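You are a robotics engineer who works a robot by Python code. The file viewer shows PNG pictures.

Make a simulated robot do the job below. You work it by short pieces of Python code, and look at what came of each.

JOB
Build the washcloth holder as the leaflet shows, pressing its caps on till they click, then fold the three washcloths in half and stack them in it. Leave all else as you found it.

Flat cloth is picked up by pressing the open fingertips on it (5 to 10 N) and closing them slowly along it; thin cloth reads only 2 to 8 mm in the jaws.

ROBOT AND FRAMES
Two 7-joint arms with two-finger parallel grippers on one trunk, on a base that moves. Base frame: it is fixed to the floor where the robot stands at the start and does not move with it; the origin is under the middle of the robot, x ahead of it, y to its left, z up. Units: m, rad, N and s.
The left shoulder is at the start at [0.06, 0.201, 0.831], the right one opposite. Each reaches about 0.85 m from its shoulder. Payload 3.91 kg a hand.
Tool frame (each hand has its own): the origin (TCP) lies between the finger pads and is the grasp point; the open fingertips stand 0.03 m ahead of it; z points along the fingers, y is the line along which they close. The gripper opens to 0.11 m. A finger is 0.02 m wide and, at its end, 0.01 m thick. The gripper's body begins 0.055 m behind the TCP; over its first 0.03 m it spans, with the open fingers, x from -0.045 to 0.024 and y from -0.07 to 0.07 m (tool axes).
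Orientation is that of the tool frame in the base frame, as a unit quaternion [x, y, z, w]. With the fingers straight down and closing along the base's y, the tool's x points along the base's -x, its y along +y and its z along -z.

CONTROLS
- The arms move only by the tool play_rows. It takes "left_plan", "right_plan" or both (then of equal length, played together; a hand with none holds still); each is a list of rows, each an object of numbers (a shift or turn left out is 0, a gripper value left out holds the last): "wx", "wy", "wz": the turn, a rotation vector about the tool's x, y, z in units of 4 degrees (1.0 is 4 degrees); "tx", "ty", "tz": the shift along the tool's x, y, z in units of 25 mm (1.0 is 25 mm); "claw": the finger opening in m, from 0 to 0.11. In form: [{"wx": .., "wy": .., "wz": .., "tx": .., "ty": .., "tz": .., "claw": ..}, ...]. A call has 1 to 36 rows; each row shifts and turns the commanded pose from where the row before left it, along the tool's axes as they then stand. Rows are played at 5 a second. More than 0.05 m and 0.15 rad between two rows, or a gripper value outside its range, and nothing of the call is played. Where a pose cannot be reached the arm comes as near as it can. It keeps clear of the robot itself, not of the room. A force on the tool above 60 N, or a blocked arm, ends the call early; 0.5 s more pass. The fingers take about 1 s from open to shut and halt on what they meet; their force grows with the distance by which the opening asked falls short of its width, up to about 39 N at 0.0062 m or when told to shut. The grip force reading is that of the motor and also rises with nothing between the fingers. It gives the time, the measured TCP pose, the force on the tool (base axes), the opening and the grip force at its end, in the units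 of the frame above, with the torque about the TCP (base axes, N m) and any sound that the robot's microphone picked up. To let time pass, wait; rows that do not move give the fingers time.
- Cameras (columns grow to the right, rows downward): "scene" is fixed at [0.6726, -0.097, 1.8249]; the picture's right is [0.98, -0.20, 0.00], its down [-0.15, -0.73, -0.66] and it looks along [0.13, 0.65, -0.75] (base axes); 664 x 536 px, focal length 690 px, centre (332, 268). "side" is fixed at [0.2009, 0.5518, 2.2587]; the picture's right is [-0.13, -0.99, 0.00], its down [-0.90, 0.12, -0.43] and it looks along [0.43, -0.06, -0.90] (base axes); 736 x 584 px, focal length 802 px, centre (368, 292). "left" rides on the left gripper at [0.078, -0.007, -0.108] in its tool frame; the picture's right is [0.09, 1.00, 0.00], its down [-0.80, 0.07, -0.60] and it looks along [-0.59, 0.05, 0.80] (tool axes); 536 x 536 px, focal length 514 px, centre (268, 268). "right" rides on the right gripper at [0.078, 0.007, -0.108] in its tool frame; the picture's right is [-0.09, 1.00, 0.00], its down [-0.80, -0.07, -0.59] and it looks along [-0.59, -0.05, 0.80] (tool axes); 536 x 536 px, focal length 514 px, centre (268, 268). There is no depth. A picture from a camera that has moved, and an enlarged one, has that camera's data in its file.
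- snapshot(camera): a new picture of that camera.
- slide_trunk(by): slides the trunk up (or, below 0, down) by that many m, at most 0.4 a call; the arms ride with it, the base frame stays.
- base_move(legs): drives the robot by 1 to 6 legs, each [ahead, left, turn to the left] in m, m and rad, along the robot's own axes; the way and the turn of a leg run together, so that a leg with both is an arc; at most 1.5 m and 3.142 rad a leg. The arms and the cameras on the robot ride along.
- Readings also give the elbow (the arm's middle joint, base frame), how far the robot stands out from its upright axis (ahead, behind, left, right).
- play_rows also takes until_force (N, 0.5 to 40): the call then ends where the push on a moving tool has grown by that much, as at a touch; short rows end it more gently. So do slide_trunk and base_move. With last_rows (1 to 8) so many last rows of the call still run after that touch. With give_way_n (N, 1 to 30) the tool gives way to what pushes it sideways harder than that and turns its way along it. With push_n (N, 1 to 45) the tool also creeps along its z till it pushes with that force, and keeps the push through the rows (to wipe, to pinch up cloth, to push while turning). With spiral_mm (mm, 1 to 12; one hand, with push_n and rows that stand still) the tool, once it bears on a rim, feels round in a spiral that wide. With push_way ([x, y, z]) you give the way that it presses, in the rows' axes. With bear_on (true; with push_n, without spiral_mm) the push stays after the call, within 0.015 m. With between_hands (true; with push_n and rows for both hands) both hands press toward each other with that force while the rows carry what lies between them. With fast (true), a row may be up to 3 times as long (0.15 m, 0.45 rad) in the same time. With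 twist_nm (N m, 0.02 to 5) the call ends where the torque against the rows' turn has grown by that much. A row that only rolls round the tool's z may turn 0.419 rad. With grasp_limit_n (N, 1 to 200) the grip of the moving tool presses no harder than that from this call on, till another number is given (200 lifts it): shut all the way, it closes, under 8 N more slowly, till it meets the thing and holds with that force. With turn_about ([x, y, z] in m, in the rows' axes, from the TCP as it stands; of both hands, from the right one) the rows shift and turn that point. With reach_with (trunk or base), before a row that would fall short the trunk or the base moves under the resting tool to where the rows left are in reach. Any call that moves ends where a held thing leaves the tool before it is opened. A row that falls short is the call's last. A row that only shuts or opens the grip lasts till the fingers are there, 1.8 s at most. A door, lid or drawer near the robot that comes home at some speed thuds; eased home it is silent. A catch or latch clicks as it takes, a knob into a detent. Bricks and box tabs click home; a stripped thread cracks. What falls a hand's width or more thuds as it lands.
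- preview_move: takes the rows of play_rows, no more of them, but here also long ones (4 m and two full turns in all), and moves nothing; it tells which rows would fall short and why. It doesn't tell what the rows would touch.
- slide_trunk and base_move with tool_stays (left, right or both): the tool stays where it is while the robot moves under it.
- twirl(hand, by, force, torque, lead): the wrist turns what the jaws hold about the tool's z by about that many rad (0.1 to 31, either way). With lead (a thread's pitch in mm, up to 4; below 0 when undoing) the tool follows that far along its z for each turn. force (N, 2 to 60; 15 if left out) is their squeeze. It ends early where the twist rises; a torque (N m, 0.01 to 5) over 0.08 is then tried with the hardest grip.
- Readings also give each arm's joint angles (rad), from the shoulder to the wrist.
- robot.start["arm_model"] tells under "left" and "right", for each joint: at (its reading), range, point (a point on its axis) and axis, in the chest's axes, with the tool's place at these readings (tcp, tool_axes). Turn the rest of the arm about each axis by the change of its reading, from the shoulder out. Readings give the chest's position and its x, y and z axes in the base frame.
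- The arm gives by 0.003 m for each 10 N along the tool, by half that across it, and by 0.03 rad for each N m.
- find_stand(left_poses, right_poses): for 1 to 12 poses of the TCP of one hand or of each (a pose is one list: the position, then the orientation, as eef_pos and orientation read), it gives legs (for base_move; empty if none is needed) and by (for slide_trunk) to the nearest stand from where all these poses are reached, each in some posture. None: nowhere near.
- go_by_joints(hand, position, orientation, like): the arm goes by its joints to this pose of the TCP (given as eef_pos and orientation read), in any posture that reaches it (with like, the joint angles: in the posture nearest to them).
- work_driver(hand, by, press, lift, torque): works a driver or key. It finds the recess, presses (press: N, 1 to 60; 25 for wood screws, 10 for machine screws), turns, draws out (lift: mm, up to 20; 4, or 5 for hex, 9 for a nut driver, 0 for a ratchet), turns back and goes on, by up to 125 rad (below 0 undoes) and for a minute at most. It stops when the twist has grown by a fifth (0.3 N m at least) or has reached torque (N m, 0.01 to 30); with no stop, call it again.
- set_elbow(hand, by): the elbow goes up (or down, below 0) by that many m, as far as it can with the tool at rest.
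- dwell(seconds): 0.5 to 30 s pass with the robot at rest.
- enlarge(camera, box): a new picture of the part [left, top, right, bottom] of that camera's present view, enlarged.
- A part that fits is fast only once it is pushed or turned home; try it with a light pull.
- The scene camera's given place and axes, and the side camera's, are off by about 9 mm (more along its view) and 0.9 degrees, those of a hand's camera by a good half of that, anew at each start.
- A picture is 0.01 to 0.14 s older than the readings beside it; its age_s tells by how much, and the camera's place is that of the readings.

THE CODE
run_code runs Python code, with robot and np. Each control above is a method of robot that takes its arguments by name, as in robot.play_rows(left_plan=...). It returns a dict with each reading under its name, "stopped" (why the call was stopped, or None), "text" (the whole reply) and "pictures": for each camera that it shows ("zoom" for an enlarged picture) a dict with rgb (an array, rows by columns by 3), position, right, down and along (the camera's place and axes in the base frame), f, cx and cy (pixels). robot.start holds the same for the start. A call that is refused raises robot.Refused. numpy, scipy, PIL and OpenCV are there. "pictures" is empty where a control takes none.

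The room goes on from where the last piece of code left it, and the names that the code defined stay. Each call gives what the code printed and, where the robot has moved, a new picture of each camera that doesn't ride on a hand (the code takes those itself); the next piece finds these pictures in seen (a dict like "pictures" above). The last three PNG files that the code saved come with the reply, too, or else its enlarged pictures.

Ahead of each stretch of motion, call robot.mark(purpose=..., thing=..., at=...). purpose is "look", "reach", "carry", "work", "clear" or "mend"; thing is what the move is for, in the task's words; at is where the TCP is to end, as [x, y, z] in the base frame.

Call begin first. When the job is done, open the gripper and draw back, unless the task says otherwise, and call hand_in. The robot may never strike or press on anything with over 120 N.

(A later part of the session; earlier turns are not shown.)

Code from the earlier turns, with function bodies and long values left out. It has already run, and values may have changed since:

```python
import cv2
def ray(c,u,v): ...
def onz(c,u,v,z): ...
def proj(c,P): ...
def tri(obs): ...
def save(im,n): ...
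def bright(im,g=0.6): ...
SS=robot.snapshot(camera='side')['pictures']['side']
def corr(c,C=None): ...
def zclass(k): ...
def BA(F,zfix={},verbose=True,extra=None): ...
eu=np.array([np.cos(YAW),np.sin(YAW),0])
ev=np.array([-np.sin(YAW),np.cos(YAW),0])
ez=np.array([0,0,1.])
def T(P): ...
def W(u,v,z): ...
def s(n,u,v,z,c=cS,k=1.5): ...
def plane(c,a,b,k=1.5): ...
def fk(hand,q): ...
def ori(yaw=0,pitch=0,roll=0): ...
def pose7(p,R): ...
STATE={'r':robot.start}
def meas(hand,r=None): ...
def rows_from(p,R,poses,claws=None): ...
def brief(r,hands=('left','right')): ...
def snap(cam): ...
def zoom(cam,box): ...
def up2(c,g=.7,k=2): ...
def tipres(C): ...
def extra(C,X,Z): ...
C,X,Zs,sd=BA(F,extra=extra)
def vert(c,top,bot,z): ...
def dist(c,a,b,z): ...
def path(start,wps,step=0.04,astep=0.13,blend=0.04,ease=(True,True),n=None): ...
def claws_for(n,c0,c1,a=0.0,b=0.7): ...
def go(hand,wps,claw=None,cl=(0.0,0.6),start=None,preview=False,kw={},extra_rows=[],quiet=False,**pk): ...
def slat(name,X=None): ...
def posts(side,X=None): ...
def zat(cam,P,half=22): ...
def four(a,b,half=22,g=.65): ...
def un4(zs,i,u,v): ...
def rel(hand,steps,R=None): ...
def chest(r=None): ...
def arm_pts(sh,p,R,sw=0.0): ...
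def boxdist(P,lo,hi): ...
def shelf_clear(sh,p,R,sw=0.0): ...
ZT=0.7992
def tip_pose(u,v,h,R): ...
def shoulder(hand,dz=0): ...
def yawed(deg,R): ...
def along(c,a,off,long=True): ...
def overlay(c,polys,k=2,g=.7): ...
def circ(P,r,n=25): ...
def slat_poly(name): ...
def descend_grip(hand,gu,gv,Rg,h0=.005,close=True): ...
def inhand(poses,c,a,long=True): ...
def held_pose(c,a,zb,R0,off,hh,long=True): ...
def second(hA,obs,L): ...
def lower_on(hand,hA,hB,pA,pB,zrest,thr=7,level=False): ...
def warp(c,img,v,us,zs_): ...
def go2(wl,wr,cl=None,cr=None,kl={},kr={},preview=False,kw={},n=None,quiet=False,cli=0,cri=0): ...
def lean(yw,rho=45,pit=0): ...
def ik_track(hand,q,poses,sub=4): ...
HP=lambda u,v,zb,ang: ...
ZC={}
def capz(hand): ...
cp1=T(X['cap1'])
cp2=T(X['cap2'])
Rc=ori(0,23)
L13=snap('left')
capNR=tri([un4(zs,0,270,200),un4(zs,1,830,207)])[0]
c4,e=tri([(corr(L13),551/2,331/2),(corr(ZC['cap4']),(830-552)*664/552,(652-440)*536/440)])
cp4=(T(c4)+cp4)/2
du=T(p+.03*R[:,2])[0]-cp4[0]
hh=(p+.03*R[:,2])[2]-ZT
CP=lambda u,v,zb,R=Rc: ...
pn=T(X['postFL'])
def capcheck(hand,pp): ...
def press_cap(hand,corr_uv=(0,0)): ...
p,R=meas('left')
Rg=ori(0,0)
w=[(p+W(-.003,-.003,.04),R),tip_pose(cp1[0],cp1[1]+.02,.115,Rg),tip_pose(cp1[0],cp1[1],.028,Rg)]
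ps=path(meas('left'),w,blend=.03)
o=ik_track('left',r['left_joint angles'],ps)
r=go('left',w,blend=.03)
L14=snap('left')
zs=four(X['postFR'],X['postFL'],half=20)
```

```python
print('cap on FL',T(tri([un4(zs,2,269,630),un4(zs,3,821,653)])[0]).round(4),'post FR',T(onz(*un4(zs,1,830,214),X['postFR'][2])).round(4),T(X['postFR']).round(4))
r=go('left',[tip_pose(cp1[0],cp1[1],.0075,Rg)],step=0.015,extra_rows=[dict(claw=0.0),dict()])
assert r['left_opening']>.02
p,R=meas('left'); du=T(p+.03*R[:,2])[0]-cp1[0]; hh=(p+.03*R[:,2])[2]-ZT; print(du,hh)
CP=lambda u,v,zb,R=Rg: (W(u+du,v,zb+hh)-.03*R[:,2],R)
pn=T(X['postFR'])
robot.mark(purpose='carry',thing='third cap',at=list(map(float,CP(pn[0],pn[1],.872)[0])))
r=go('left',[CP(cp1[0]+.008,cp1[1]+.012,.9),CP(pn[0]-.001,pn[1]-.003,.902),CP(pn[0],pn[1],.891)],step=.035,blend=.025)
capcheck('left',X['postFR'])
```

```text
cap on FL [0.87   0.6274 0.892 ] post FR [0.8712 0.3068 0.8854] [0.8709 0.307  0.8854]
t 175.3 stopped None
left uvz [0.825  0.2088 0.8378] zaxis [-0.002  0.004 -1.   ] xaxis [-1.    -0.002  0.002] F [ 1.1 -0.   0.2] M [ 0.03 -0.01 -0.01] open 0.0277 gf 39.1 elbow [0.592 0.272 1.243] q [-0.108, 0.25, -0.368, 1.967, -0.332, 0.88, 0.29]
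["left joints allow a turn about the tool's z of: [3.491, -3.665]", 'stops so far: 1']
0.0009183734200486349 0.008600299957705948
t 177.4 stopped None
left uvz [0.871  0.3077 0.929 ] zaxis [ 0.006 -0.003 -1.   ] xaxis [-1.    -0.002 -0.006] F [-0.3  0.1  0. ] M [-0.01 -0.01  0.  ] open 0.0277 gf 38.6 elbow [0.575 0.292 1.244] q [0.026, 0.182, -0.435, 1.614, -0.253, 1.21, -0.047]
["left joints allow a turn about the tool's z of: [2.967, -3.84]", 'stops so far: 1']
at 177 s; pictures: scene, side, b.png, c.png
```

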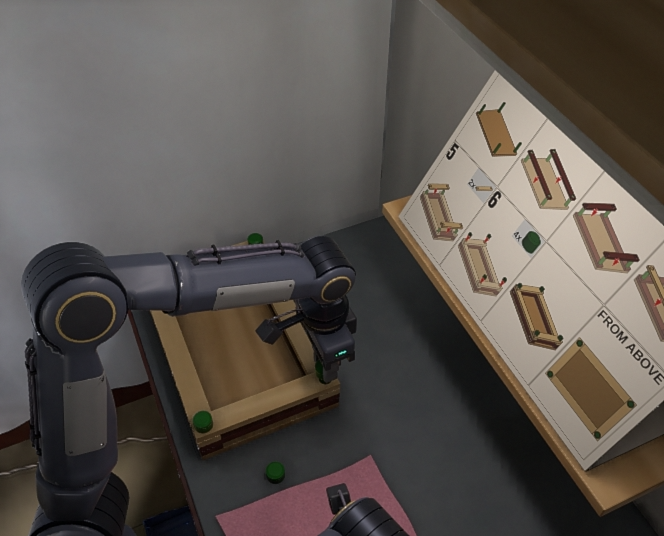

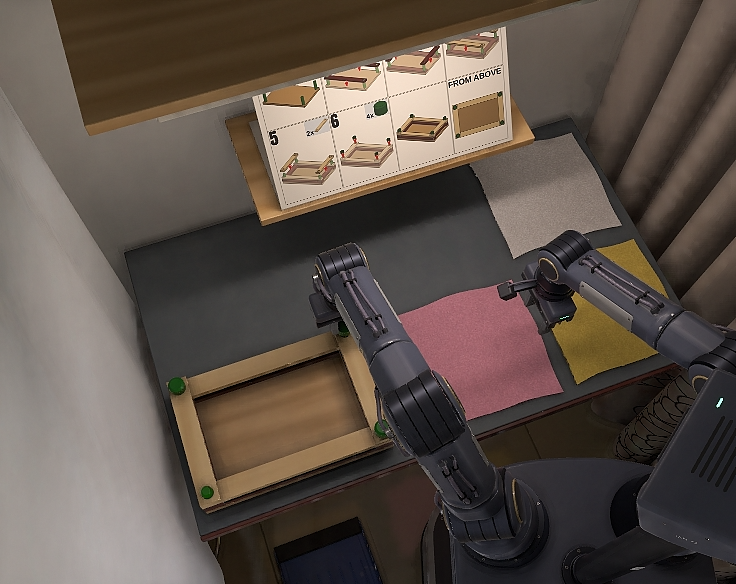

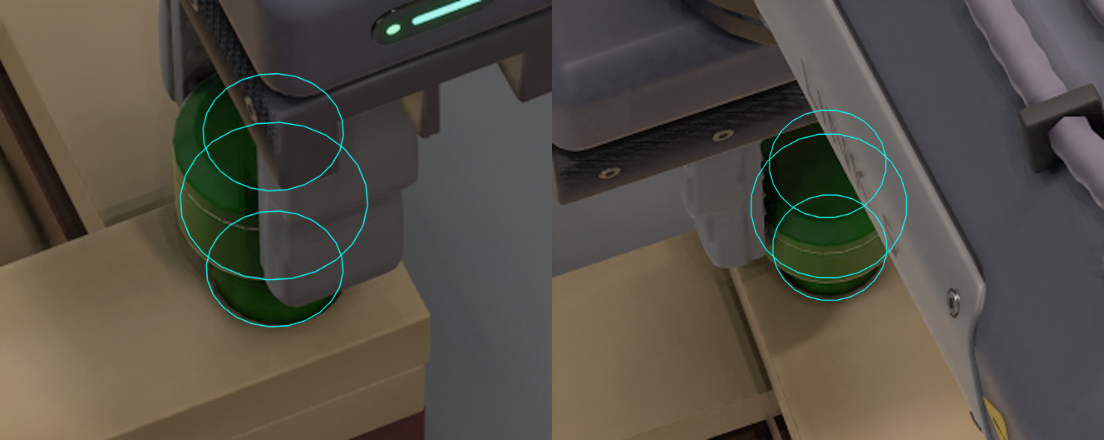

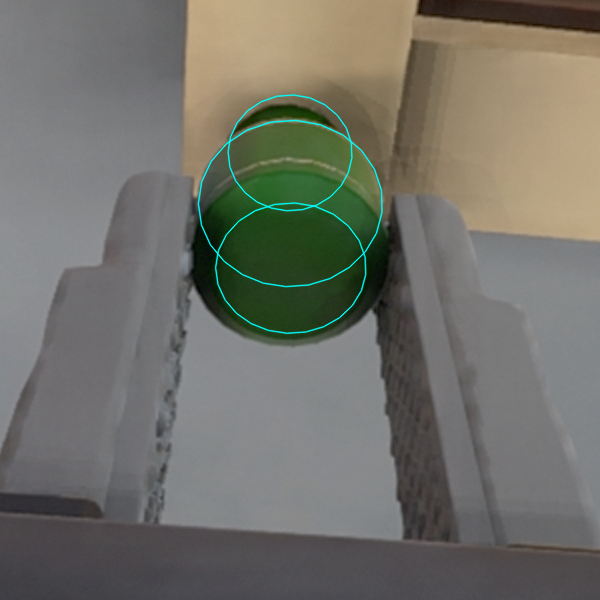

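```python
robot.mark(purpose='work',thing='third cap',at=list(map(float,CP(pn[0],pn[1],.872)[0])))
ok=press_cap('left',(.001,-.0005))
```

```text
t 179.7 stopped stopped in row 9 (left hand): the force on the tool changed by as much as was asked; the commanded pose now lies on the row's line, as far along as the tool got
left uvz [0.8714 0.3076 0.9101] zaxis [ 0.006  0.003 -1.   ] xaxis [-1.    -0.002 -0.006] F [ 0.3 -1.   0.5] M [0.12 0.02 0.02] open 0.0279 gf 38.1 elbow [0.583 0.294 1.241] q [0.04, 0.204, -0.438, 1.646, -0.248, 1.152, -0.049]
["left joints allow a turn about the tool's z of: [2.967, -3.84]", 'heard: snap', 'stops so far: 1', "stopped in row 9 (left hand): the force on the tool changed by as much as was asked; the commanded pose now lies on the row's line, as far along as the tool got"]
cap bottom 0.8715
t 180.6 stopped None
left uvz [0.8714 0.3076 0.9101] zaxis [ 0.006  0.003 -1.   ] xaxis [-1.    -0.002 -0.006] F [ 0.9 -1.8 -2.8] M [0.11 0.02 0.05] open 0.0279 gf 38.9 elbow [0.583 0.29  1.242] q [0.04, 0.204, -0.438, 1.648, -0.248, 1.152, -0.049]
["left joints allow a turn about the tool's z of: [2.967, -3.84]", 'stops so far: 1']
pull 0.0013636363636363637 cap bottom 0.8715 [0.9, -0.75, -2.7]
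at 181 s; pictures: scene, side
```

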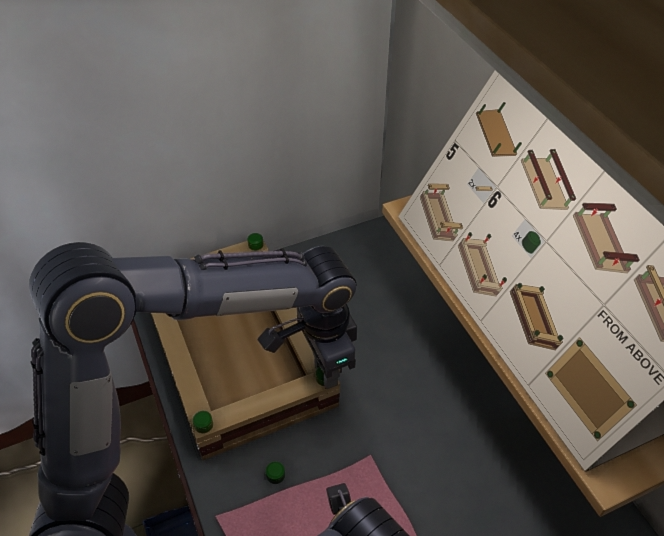

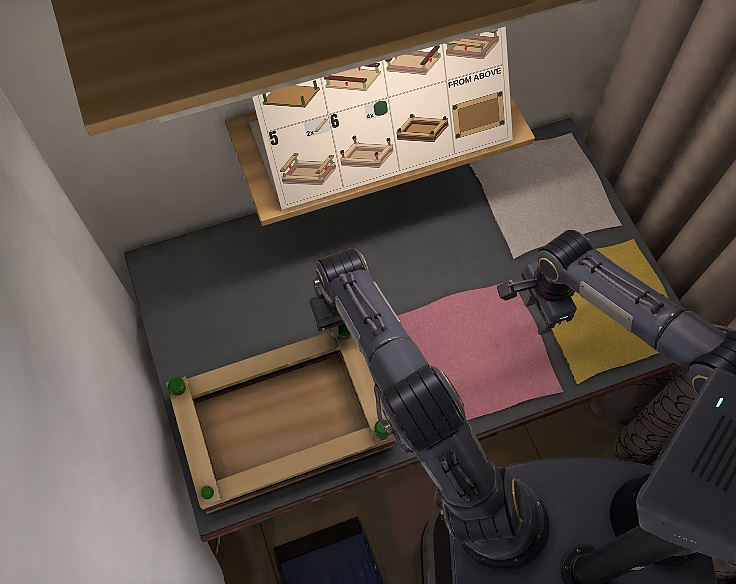

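```python
p,R=meas('left')
robot.mark(purpose='clear',thing='third cap',at=list(map(float,p+W(0,0,.03))))
r=robot.play_rows(left_plan=[dict(claw=0.046)]); STATE['r']=r
robot.mark(purpose='reach',thing='fourth cap',at=list(map(float,tip_pose(cp2[0],cp2[1],.007,Rg)[0])))
w=[(p+W(0,0,.036),R),tip_pose(cp2[0]+.02,cp2[1]+.003,.108,Rg),tip_pose(cp2[0],cp2[1],.04,Rg),tip_pose(cp2[0],cp2[1],.0075,Rg)]
ps=path(meas('left'),w,blend=.022,step=.03); print([tuple(T(p_+.03*R_[:,2]).round(3)) for p_,R_ in ps])
r=go('left',w,blend=.022,step=.03)
L15=snap('left'); save(overlay(L15,[circ(X['cap2'],.0108)]),'a.png')
zs=four(X['postFR'],X['postNL'],half=20)
```

```text
[(0.872, 0.307, 0.892), (0.87, 0.306, 0.909), (0.854, 0.293, 0.915), (0.832, 0.275, 0.913), (0.81, 0.257, 0.911), (0.789, 0.24, 0.909), (0.771, 0.226, 0.901), (0.761, 0.222, 0.878), (0.753, 0.221, 0.851), (0.75, 0.221, 0.829), (0.75, 0.221, 0.814), (0.75, 0.221, 0.807)]
t 184.2 stopped None
left uvz [0.748  0.2205 0.8365] zaxis [-0.006 -0.003 -1.   ] xaxis [-1.     0.008  0.006] F [ 0.2 -0.3 -0.6] M [ 0.04  0.02 -0.02] open 0.0458 gf 0.2 elbow [0.531 0.308 1.249] q [-0.096, 0.044, -0.337, 2.22, -0.436, 0.846, 0.37]
["left joints allow a turn about the tool's z of: [3.316, -2.618]", 'stops so far: 1']
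at 184 s; pictures: scene, side, a.png, b.png
```

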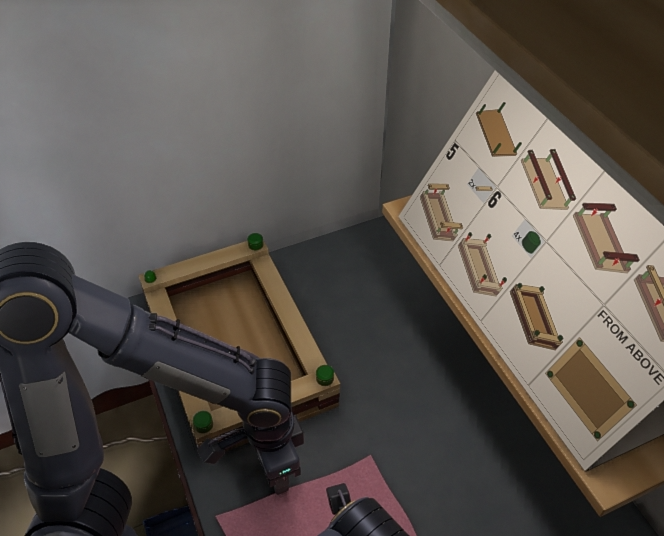

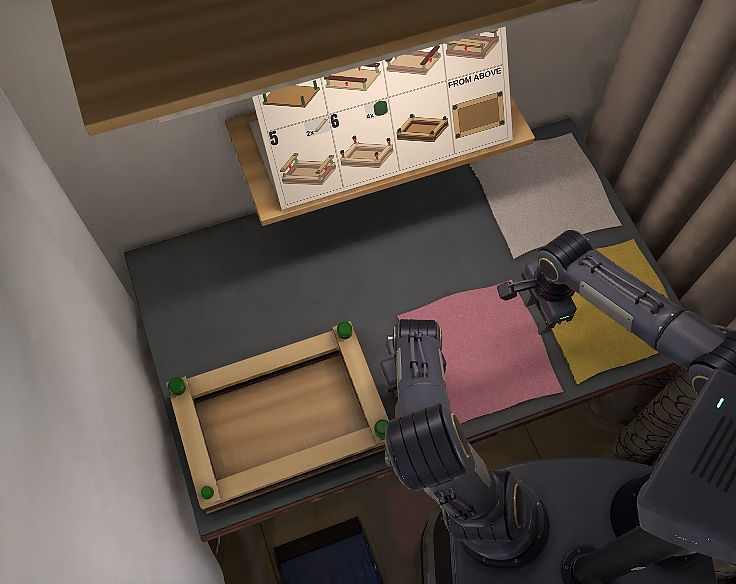

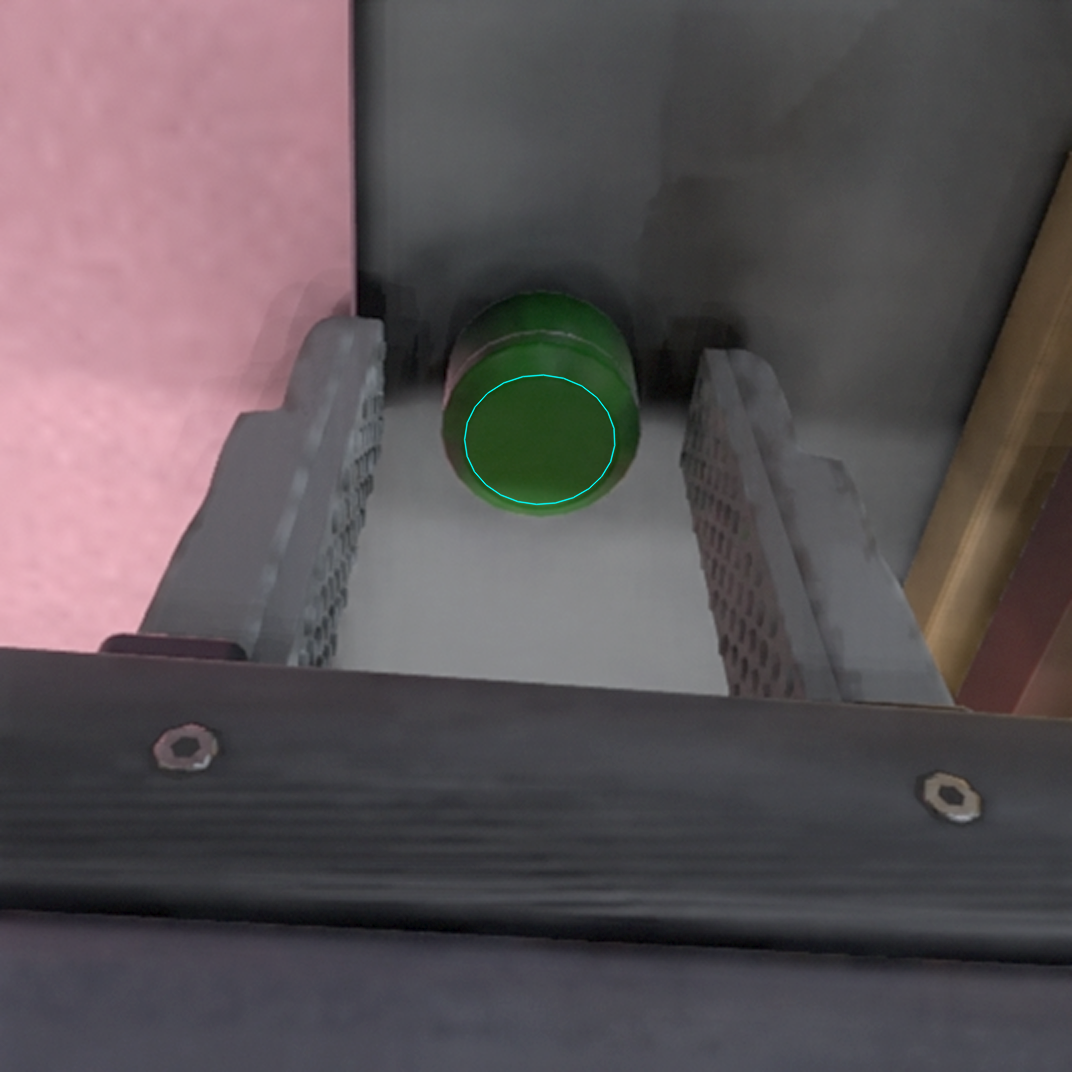

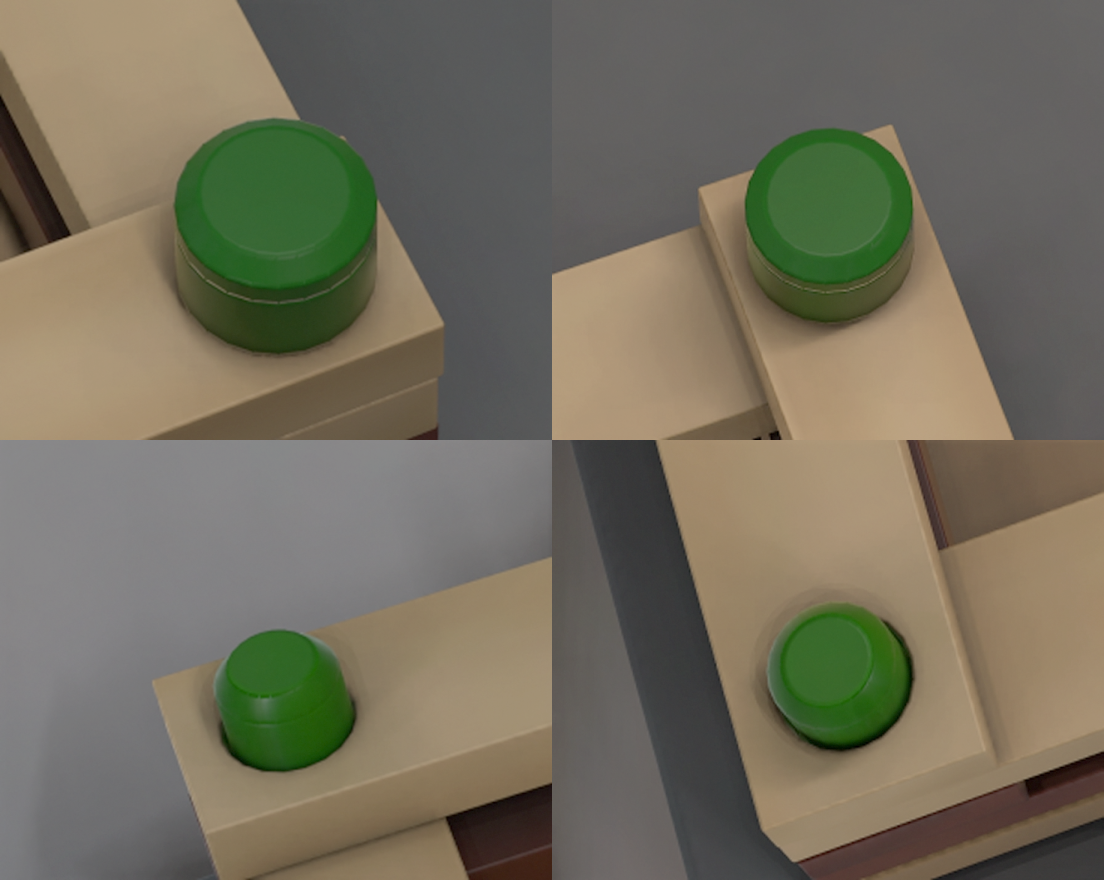

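```python
print('cap on FR',T(tri([un4(zs,0,275,191),un4(zs,1,829,198)])[0]).round(4))
X['postNL']=tri([un4(zs,2,270,664),un4(zs,3,827,659)])[0]; print(T(X['postNL']).round(4))
r=robot.play_rows(left_plan=[dict(claw=0.0),dict()]); brief(r,('left',))
assert r['left_opening']>.02
p,R=meas('left'); du=T(p+.03*R[:,2])[0]-cp2[0]; hh=(p+.03*R[:,2])[2]-ZT; print(du,hh)
CP=lambda u,v,zb,R=Rg: (W(u+du,v,zb+hh)-.03*R[:,2],R)
pn=T(X['postNL'])
robot.mark(purpose='carry',thing='fourth cap',at=list(map(float,CP(pn[0],pn[1],.872)[0])))
w=[CP(cp2[0],cp2[1]+.008,.905),CP(.72,.45,.908),CP(pn[0]+.002,pn[1]-.014,.9)]
o=ik_track('left',r['left_joint angles'],path(meas('left'),w,step=.04,blend=.025)); print(o[-1])
r=go('left',w,step=.04,blend=.025)
r=go('left',[CP(pn[0],pn[1]-.002,.896),CP(pn[0],pn[1],.891)],step=.005,blend=.004,ease=(False,False),kw=dict(until_force=5))
capcheck('left',X['postNL'])
```

```text
cap on FR [0.8711 0.3069 0.8926]
[0.6697 0.6271 0.8849]
t 185.1 stopped None
left uvz [0.7489 0.2205 0.8361] zaxis [-0.007 -0.005 -1.   ] xaxis [-1.     0.006  0.007] F [-0.6 -0.3  0.3] M [0.01 0.01 0.02] open 0.0276 gf 38.5 elbow [0.531 0.308 1.249] q [-0.094, 0.044, -0.337, 2.217, -0.431, 0.85, 0.365]
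["left joints allow a turn about the tool's z of: [3.316, -2.618]", 'stops so far: 1']
-0.0009193215302607527 0.006901080767344747
(array([ 0.46781209,  0.26361826, -1.23267277,  1.39861896,  0.28360852,  1.30299244, -1.34209421]), array([0.60264956, 0.32000899, 1.22447261]))
t 188.7 stopped None
left uvz [0.6698 0.614  0.9379] zaxis [ 0.006 -0.003 -1.   ] xaxis [-1.    -0.006 -0.006] F [-0.4 -0.2 -0.3] M [-0.03 -0.02 -0.04] open 0.0276 gf 38.9 elbow [0.606 0.319 1.224] q [0.45, 0.271, -1.276, 1.4, 0.311, 1.311, -1.365]
["left joints allow a turn about the tool's z of: [1.745, -4.887]", 'stops so far: 1']
t 190.0 stopped None
left uvz [0.6693 0.6258 0.9288] zaxis [ 0.002  0.002 -1.   ] xaxis [-1.     0.004 -0.002] F [ 0.   0.  -0.7] M [0.01 0.02 0.02] open 0.0276 gf 38.9 elbow [0.619 0.327 1.216] q [0.541, 0.321, -1.236, 1.375, 0.363, 1.306, -1.414]
["left joints allow a turn about the tool's z of: [1.745, -4.887]", 'stops so far: 1']
at 190 s; pictures: scene, side, b.png, c.png
```

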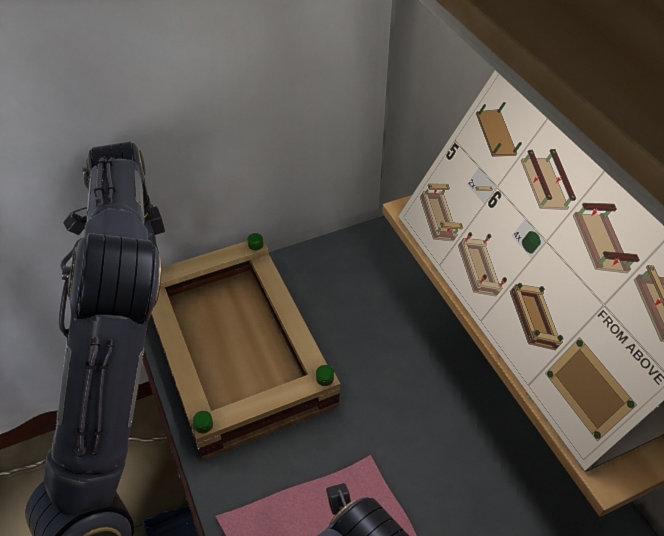

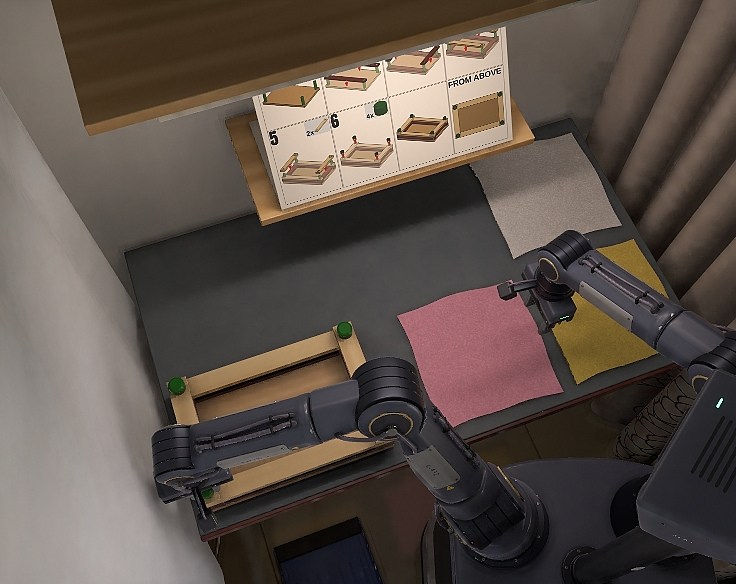

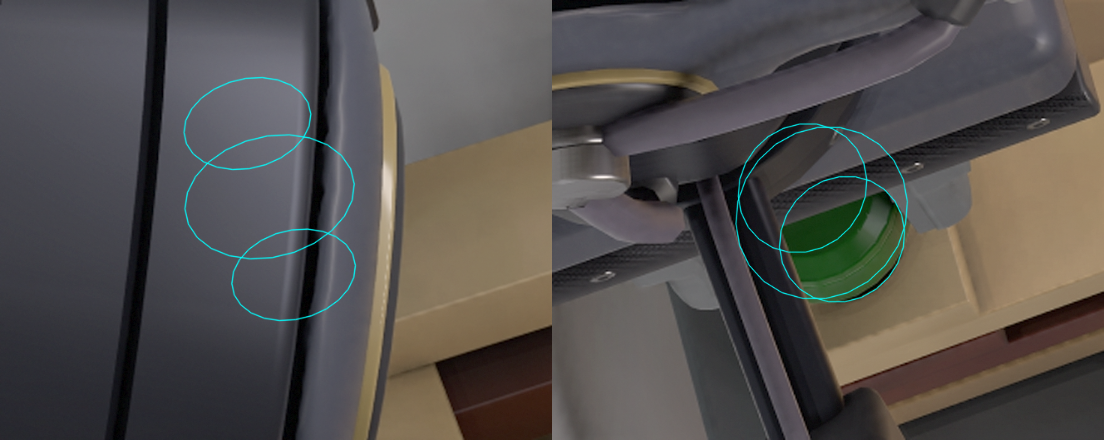

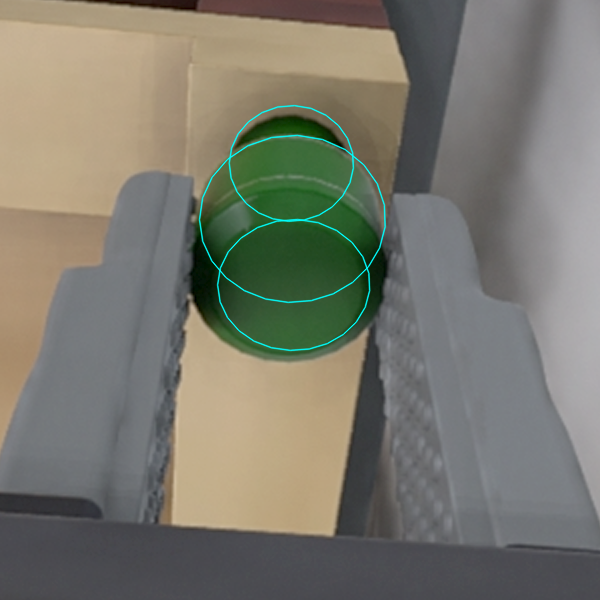

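```python
robot.mark(purpose='work',thing='fourth cap',at=list(map(float,CP(pn[0],pn[1],.872)[0])))
ok=press_cap('left',(0,.0008))
# outlines of the cloths from the unobstructed start picture
cS=corr(SS); im=SS['rgb'].astype(float)
hsv=cv2.cvtColor(SS['rgb'],cv2.COLOR_RGB2HSV)
def topview(c,u0,u1,v0,v1,z,res=.001):
    cc=corr(c); us=np.arange(u1,u0,-res); vs=np.arange(v1,v0,-res)
    U,V=np.meshgrid(us,vs,indexing='ij'); P=U[...,None]*eu+V[...,None]*ev+z*ez; q=P-cc['position']; d=q@cc['along']
    x=cc['cx']+cc['f']*(q@cc['right'])/d-.5; y=cc['cy']+cc['f']*(q@cc['down'])/d-.5
    return cv2.remap(c['rgb'],x.astype(np.float32),y.astype(np.float32),cv2.INTER_CUBIC),us,vs
tv,us,vs=topview(SS,.6,1.23,-.38,.25,.8028)
save(bright(cv2.resize(tv,None,fx=1.5,fy=1.5),.6),'a.png')
h_=cv2.cvtColor(cv2.GaussianBlur(tv,(0,0),1),cv2.COLOR_RGB2HSV).astype(int); g=cv2.GaussianBlur(tv,(0,0),1).astype(int)
def edges(mask,vlist,ulist,us=us,vs=vs):
    n,lab,st,_=cv2.connectedComponentsWithStats(mask.astype(np.uint8)); m=lab==1+np.argmax(st[1:,4])
    for v in vlist:
        j=np.argmin(abs(vs-v)); i=np.where(m[:,j])[0]
        if len(i): print(' v',v,'u',us[i.max()].round(3),us[i.min()].round(3),'mid',((us[i.max()]+us[i.min()])/2).round(4))
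    for u in ulist:
        i=np.argmin(abs(us-u)); j=np.where(m[i])[0]
        if len(j): print(' u',u,'v',vs[j.max()].round(3),vs[j.min()].round(3),'mid',((vs[j.max()]+vs[j.min()])/2).round(4))
    return m
print('pink'); mp=edges((g[...,0]-g[...,1]>28)&(g[...,2]>g[...,1]-5)&(g[...,0]>100),[.18,.16,.12,.065,.01,-.03,-.05],[.66,.72,.77,.82,.88])
print('yellow'); my=edges((g[...,1]-g[...,2]>35),[-.1,-.12,-.16,-.21,-.26,-.3,-.325],[.66,.72,.77,.82,.88])
```

```text
t 192.2 stopped stopped in row 9 (left hand): the force on the tool changed by as much as was asked; the commanded pose now lies on the row's line, as far along as the tool got
left uvz [0.6708 0.6263 0.9095] zaxis [ 0.004 -0.    -1.   ] xaxis [-1.     0.004 -0.004] F [ 1.8 -1.   0.1] M [-0.02 -0.04 -0.02] open 0.0276 gf 38.8 elbow [0.624 0.333 1.212] q [0.574, 0.344, -1.204, 1.403, 0.386, 1.264, -1.431]
["left joints allow a turn about the tool's z of: [1.745, -4.887]", 'heard: snap', 'stops so far: 1', "stopped in row 9 (left hand): the force on the tool changed by as much as was asked; the commanded pose now lies on the row's line, as far along as the tool got"]
cap bottom 0.8726
t 193.1 stopped None
left uvz [0.6708 0.6263 0.9095] zaxis [ 0.004 -0.    -1.   ] xaxis [-1.     0.004 -0.004] F [ 2.9 -0.4 -1.7] M [-0.07 -0.01 -0.02] open 0.0276 gf 39.1 elbow [0.625 0.334 1.213] q [0.574, 0.342, -1.204, 1.405, 0.386, 1.262, -1.431]
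["left joints allow a turn about the tool's z of: [1.745, -4.887]", 'stops so far: 1']
pull 0.0011818181818181819 cap bottom 0.8726 [2.86, 0.01, -2.37]
pink
 v 0.18 u 0.647 0.898 mid 0.7725
 v 0.16 u 0.65 0.898 mid 0.774
 v 0.12 u 0.652 0.899 mid 0.7755
 v 0.065 u 0.649 0.903 mid 0.776
 v 0.01 u 0.649 0.897 mid 0.773
 v -0.03 u 0.645 0.893 mid 0.769
 v -0.05 u 0.642 0.893 mid 0.7675
 u 0.66 v -0.055 0.193 mid 0.069
 u 0.72 v -0.059 0.191 mid 0.066
 u 0.77 v -0.065 0.19 mid 0.0625
 u 0.82 v -0.065 0.185 mid 0.06
 u 0.88 v -0.062 0.186 mid 0.062
yellow
 v -0.1 u 0.648 0.898 mid 0.773
 v -0.12 u 0.651 0.898 mid 0.7745
 v -0.16 u 0.653 0.9 mid 0.7765
 v -0.21 u 0.65 0.904 mid 0.777
 v -0.26 u 0.651 0.899 mid 0.775
 v -0.3 u 0.648 0.894 mid 0.771
 v -0.325 u 0.643 0.893 mid 0.768
 u 0.66 v -0.336 -0.087 mid -0.2115
 u 0.72 v -0.34 -0.09 mid -0.215
 u 0.77 v -0.346 -0.091 mid -0.2185
 u 0.82 v -0.346 -0.096 mid -0.221
 u 0.88 v -0.343 -0.094 mid -0.2185
at 193 s; pictures: scene, side, a.png
```

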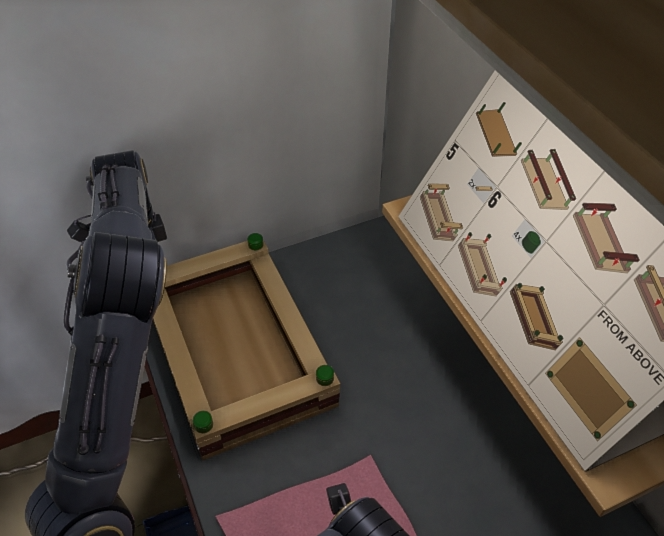

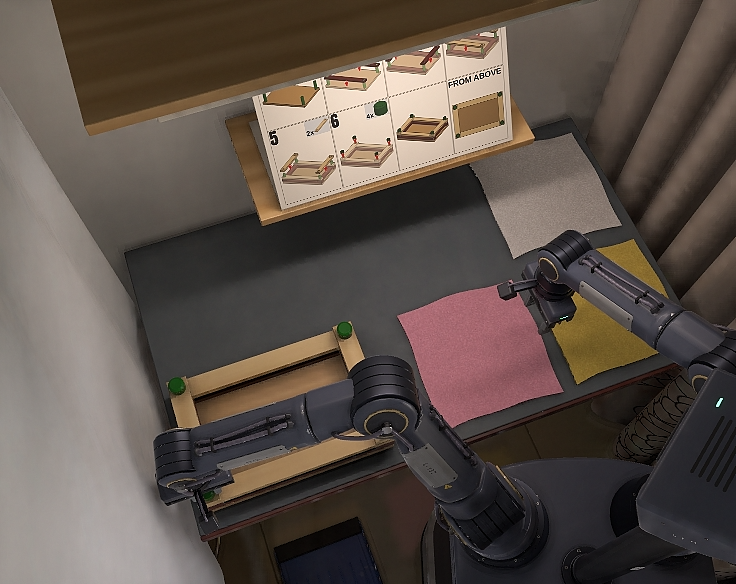

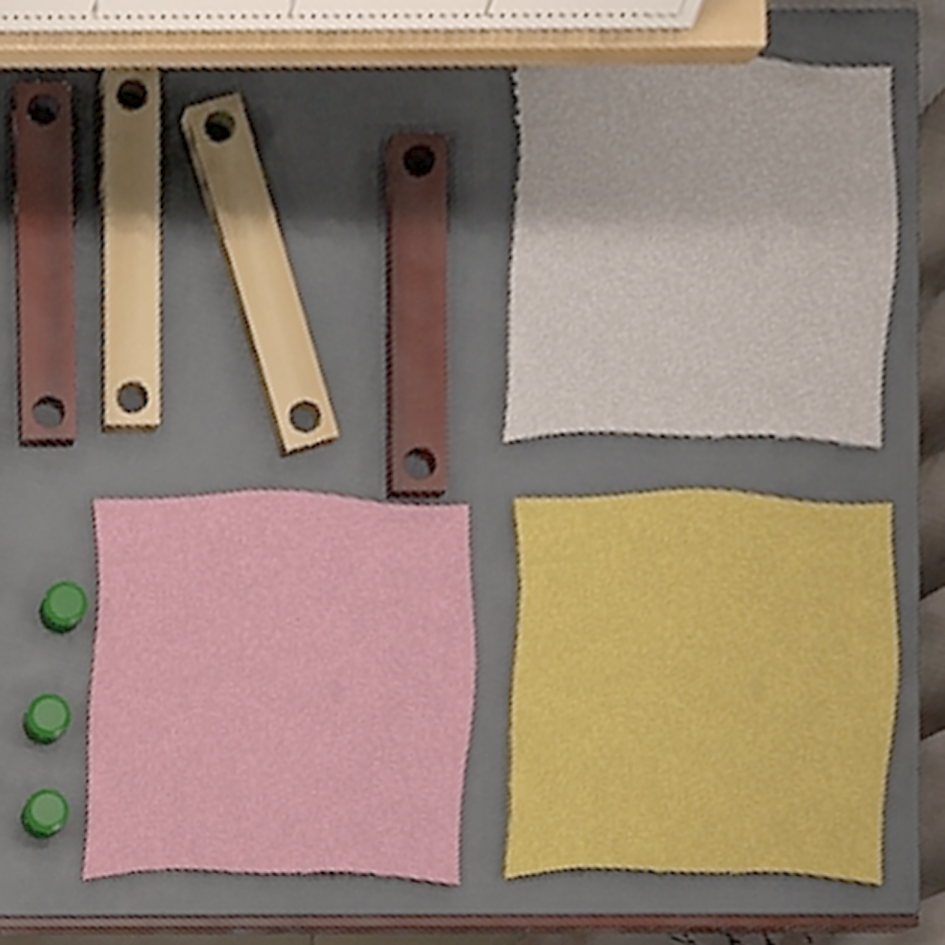

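```python
p,R=meas('left'); Rv=ori(-90)
robot.mark(purpose='clear',thing='fourth cap',at=list(map(float,p+W(0,-.003,.035))))
r=robot.play_rows(left_plan=[dict(claw=0.046)]); STATE['r']=r
PL,PR=(.7725,.162),(.768,-.037)
robot.mark(purpose='reach',thing='pink washcloth',at=list(map(float,W(*PL,.832))))
w=[(p+W(0,-.003,.036),R),(W(.76,.24,.95),ori(-75)),(W(*PL,.91),Rv)]
ps=path(meas('left'),w,blend=.03); o=ik_track('left',r['left_joint angles'],ps); print(o[-1])
r=go('left',w,blend=.03,claw=.05,cl=(.5,1))
zs=four(X['postNL'],X['postNR'],half=20)
r=robot.slide_trunk(by=0.17,tool_stays='both'); brief(r)
r=robot.base_move(legs=[[0,0,np.radians(27)]],tool_stays='both'); brief(r); print(r['robot x, y, heading'],T(r['chest position']),T(shoulder('left')),T(shoulder('right')))
```

```text
(array([-0.40211304,  0.0494923 , -0.37381603,  2.01707741, -0.37136419,  1.1178035 , -1.04158357]), array([0.5302583 , 0.30352599, 1.25158144]))
t 197.6 stopped None
left uvz [0.772  0.1614 0.9095] zaxis [-0.001  0.007 -1.   ] xaxis [0.003 1.    0.007] F [-0.3  0.3  1.2] M [-0.04 -0.02  0.  ] open 0.0499 gf 0.0 elbow [0.532 0.306 1.251] q [-0.333, 0.045, -0.293, 2.025, -0.384, 1.121, -1.025]
["left joints allow a turn about the tool's z of: [1.92, -4.014]", 'stops so far: 1']
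t 200.7 stopped None
left uvz [0.7726 0.1621 0.9086] zaxis [-0.002  0.006 -1.   ] xaxis [0.001 1.    0.006] F [ 0.3 -0.3 -0.1] M [-0.02 -0.04 -0.03] open 0.0499 gf 0.1 elbow [0.647 0.229 1.393] q [-0.183, 0.469, -0.394, 2.206, -0.396, 0.469, -1.056]
right uvz [ 0.7669 -0.0352  0.9284] zaxis [-0.007  0.002 -1.   ] xaxis [0.003 1.    0.002] F [0.5 0.1 0.2] M [-0.02  0.03  0.  ] open 0.05 gf 0.0 elbow [ 0.552 -0.09   1.356] q [-0.942, 0.974, -0.417, 1.653, 0.101, 0.785, 1.824]
['stops so far: 1']
t 205.0 stopped None
left uvz [0.7716 0.1619 0.9089] zaxis [-0.005  0.003 -1.   ] xaxis [-0.001  1.     0.003] F [0.9 0.4 0.1] M [-0.   -0.01  0.  ] open 0.0499 gf 0.1 elbow [0.603 0.252 1.362] q [-0.456, 0.789, -0.15, 1.857, -0.372, 0.661, -1.058]
right uvz [ 0.7684 -0.0344  0.9291] zaxis [-0.007  0.005 -1.   ] xaxis [0.001 1.    0.005] F [-0.4  0.9  0. ] M [-0.03 -0.01 -0.01] open 0.05 gf 0.1 elbow [ 0.597 -0.079  1.394] q [-0.756, 0.712, -0.648, 2.03, 0.126, 0.593, 1.827]
['stops so far: 1']
[0.3418, 0.1119, 0.368] [0.36053913 0.03388788 1.1019    ] [0.38994222 0.24063627 1.1017826 ] [ 0.44761756 -0.15802994  1.1017826 ]
at 205 s; pictures: scene, side, b.png
```

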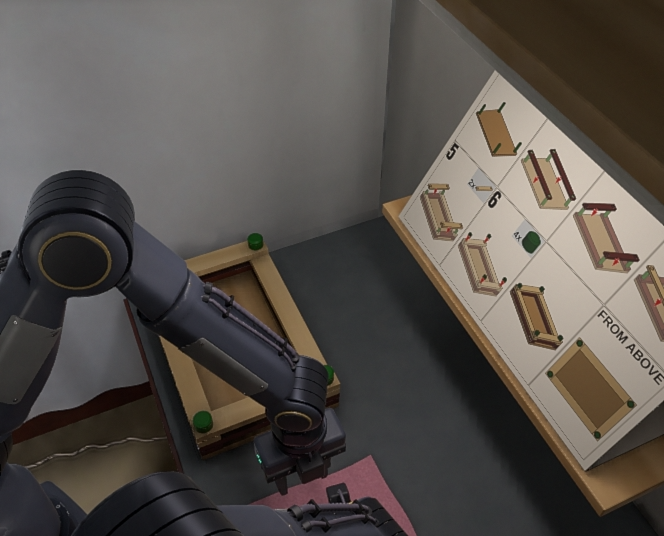

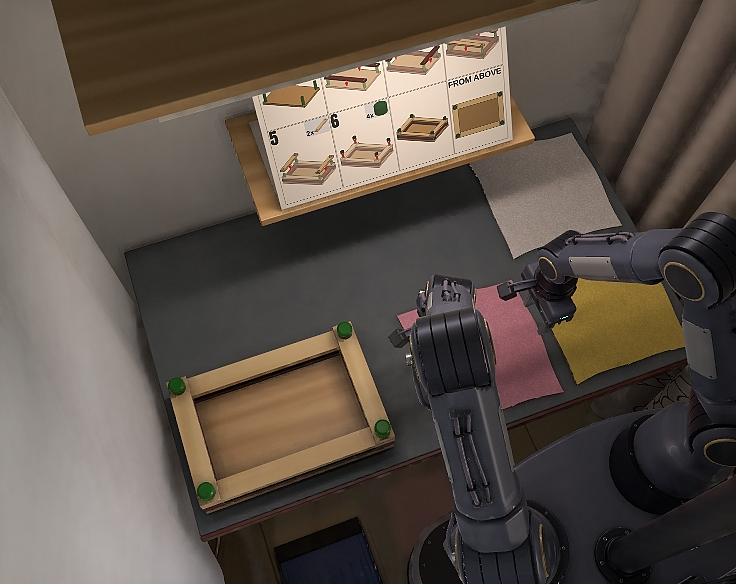

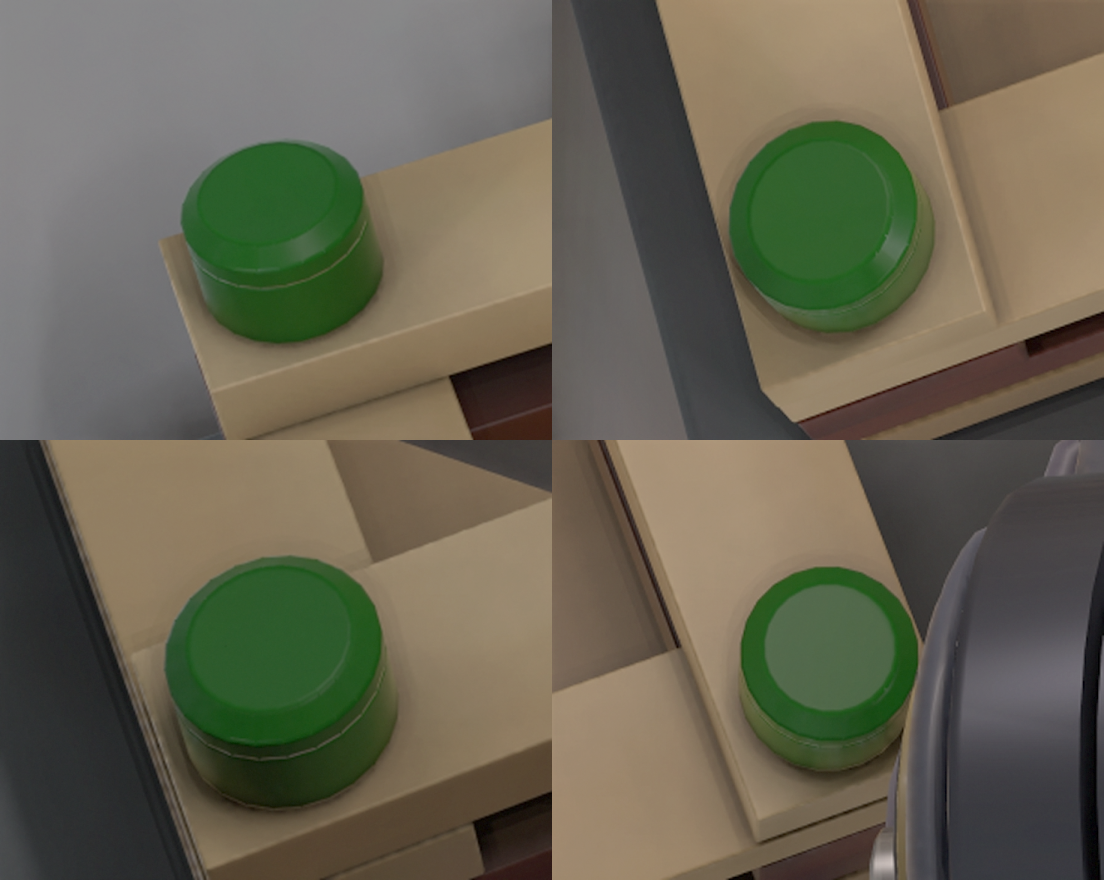

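```python
def tp(u,v,z,R): return (W(u,v,z)-.03*R[:,2],R)
def pair(u,v,z,pit,sep,du=0):
    R=ori(-90,pit); return tp(u+du/2,v+sep/2,z,R),tp(u-du/2,v-sep/2,z,R)
def paths2(sl,sr,wl,wr,**k):
    n=max(len(path(sl,wl,**k)),len(path(sr,wr,**k)))
    return path(sl,wl,n=n,**k),path(sr,wr,n=n,**k)
sep=float(np.hypot(PL[0]-PR[0],PL[1]-PR[1])); print(sep)
seq=[pair(.77,.0625,.80,0,sep),pair(.77,.0625,.97,8,sep),pair(.78,.15,1.005,15,sep),pair(.79,.467,1.005,20,sep),pair(.835,.467,.93,20,sep),pair(.79,.467,.875,25,sep),pair(.735,.467,.835,28,sep)]
pl,pr=paths2(meas('left'),meas('right'),[s[0] for s in seq],[s[1] for s in seq],step=.048)
rr=robot.preview_move(left_plan=rows_from(*meas('left'),pl),right_plan=rows_from(*meas('right'),pr)); print(len(pl),rr['text'])
ol=ik_track('left',r['left_joint angles'],pl); orr=ik_track('right',r['right_joint angles'],pr)
for a_,b_ in list(zip(ol,orr))[::3]+[(ol[-1],orr[-1])]: print(a_[0].round(2),a_[1].round(2),'|',b_[0].round(2),b_[1].round(2))
```

```text
0.19905087289434328
22 every row is in reach
[-0.45  0.83 -0.16  1.86 -0.38  0.62 -1.05] [0.62 0.25 1.35] | [-0.71  0.76 -0.62  2.02  0.14  0.55  1.81] [ 0.61 -0.08  1.38]
[-0.48  0.82 -0.19  1.91 -0.4   0.53 -1.02] [0.61 0.24 1.36] | [-0.65  0.86 -0.57  2.05  0.18  0.38  1.78] [ 0.64 -0.06  1.36]
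[-0.54  0.47 -0.2   1.96 -0.42  0.71 -1.06] [0.52 0.29 1.41] | [-1.07  0.57 -0.85  2.07  0.03  0.64  1.97] [ 0.53 -0.09  1.42]
[-0.27  0.28 -0.25  1.97 -0.39  0.66 -1.45] [0.47 0.34 1.42] | [-1.28  0.77 -0.82  1.82  0.08  0.74  2.23] [ 0.5  -0.02  1.41]
[ 0.11  0.29 -0.24  1.79 -0.16  0.68 -1.99] [0.47 0.37 1.4 ] | [-1.3   1.06 -0.73  1.39  0.16  0.93  2.41] [0.5  0.06 1.35]
[ 0.4   0.45 -0.19  1.5   0.04  0.75 -2.35] [0.5  0.42 1.37] | [-1.2   1.38 -0.7   0.8   0.19  1.17  2.55] [0.53 0.13 1.27]
[ 0.63  0.6  -0.03  1.64  0.17  0.41 -2.58] [0.51 0.46 1.33] | [-1.25  1.54 -0.71  0.93  0.2   0.9   2.65] [0.51 0.15 1.22]
[ 0.98  0.63  0.22  1.79  0.24  0.22 -2.85] [0.46 0.5  1.3 ] | [-1.42  1.61 -0.72  1.08  0.21  0.77  2.79] [0.45 0.16 1.2 ]
[ 0.98  0.63  0.22  1.79  0.24  0.22 -2.85] [0.46 0.5  1.3 ] | [-1.42  1.61 -0.72  1.08  0.21  0.77  2.79] [0.45 0.16 1.2 ]
at 205 s; pictures: scene, side
```

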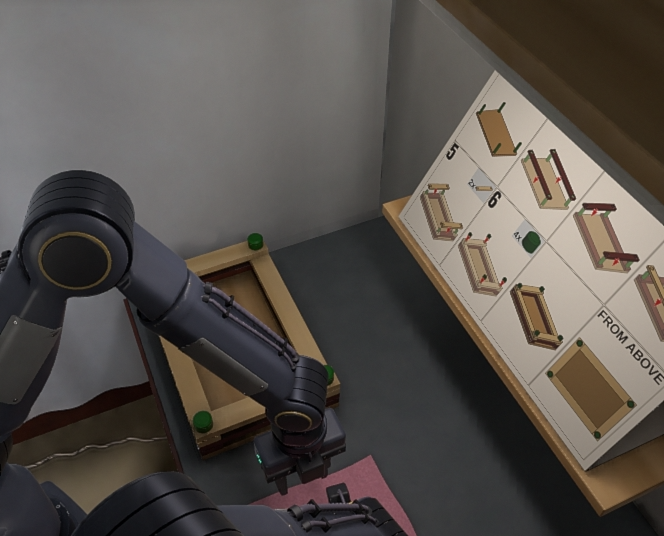

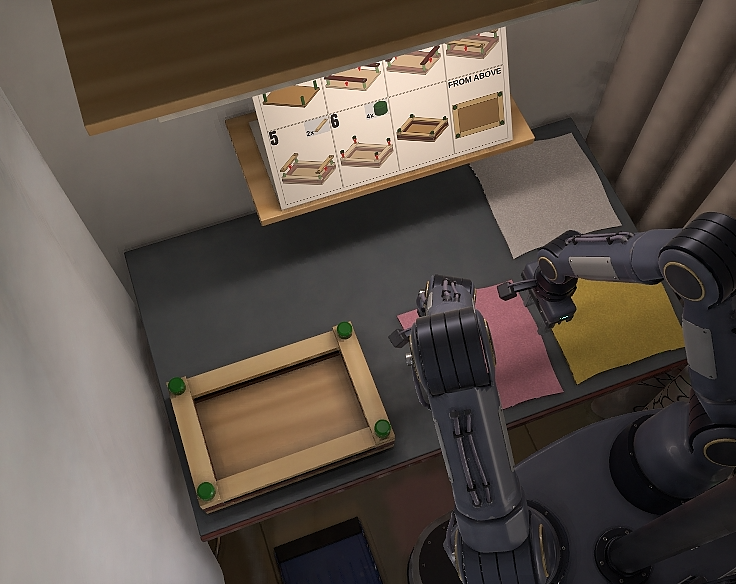

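```python
def pinch(PL,PR,w0=.05,yaw=None,push=7):
    yaw=np.degrees(np.arctan2(-(PL[0]-PR[0]),PL[1]-PR[1])) if yaw is None else yaw
    Rv=yawed(yaw,ori(-90))
    r=go2([tp(*PL,.8045,Rv)],[tp(*PR,.8045,Rv)],kl=dict(step=.03),kr=dict(step=.03))
    r=robot.play_rows(left_plan=[dict()]*4,right_plan=[dict()]*4,push_n=push); brief(r)
    return r
r=pinch(PL,PR)
```

```text
t 207.3 stopped None
left uvz [0.7744 0.1629 0.8347] zaxis [-0.003 -0.002 -1.   ] xaxis [ 0.023  1.    -0.003] F [-0.2 -1.6  1.7] M [-0.02 -0.02  0.03] open 0.0499 gf 0.0 elbow [0.648 0.239 1.317] q [-0.41, 0.977, -0.175, 1.838, -0.419, 0.478, -1.045]
right uvz [ 0.7657 -0.0356  0.8353] zaxis [-0.002 -0.001 -1.   ] xaxis [ 0.025  1.    -0.001] F [ 0.9 -1.   1.1] M [-0.03 -0.02  0.03] open 0.05 gf 0.0 elbow [ 0.665 -0.051  1.337] q [-0.571, 0.955, -0.511, 2.021, 0.218, 0.326, 1.766]
["left joints allow a turn about the tool's z of: [2.443, -4.363]", "right joints allow a turn about the tool's z of: [2.094, -5.934]", 'stops so far: 1']
t 208.3 stopped None
left uvz [0.773  0.1628 0.8356] zaxis [-0.    -0.003 -1.   ] xaxis [ 0.023  1.    -0.003] F [-1.1 -1.7  6.9] M [-0.02 -0.02 -0.03] open 0.0499 gf 0.1 elbow [0.653 0.236 1.317] q [-0.408, 0.983, -0.175, 1.834, -0.421, 0.475, -1.045]
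right uvz [ 0.7665 -0.0364  0.8343] zaxis [ 0.001 -0.002 -1.   ] xaxis [ 0.025  1.    -0.002] F [ 0.7 -0.6  5.9] M [-0.02 -0.07  0.03] open 0.05 gf 0.1 elbow [ 0.668 -0.05   1.336] q [-0.569, 0.96, -0.51, 2.018, 0.22, 0.323, 1.765]
["left joints allow a turn about the tool's z of: [2.443, -4.189]", "right joints allow a turn about the tool's z of: [2.094, -5.934]", 'stops so far: 1']
at 208 s; pictures: scene, side
```

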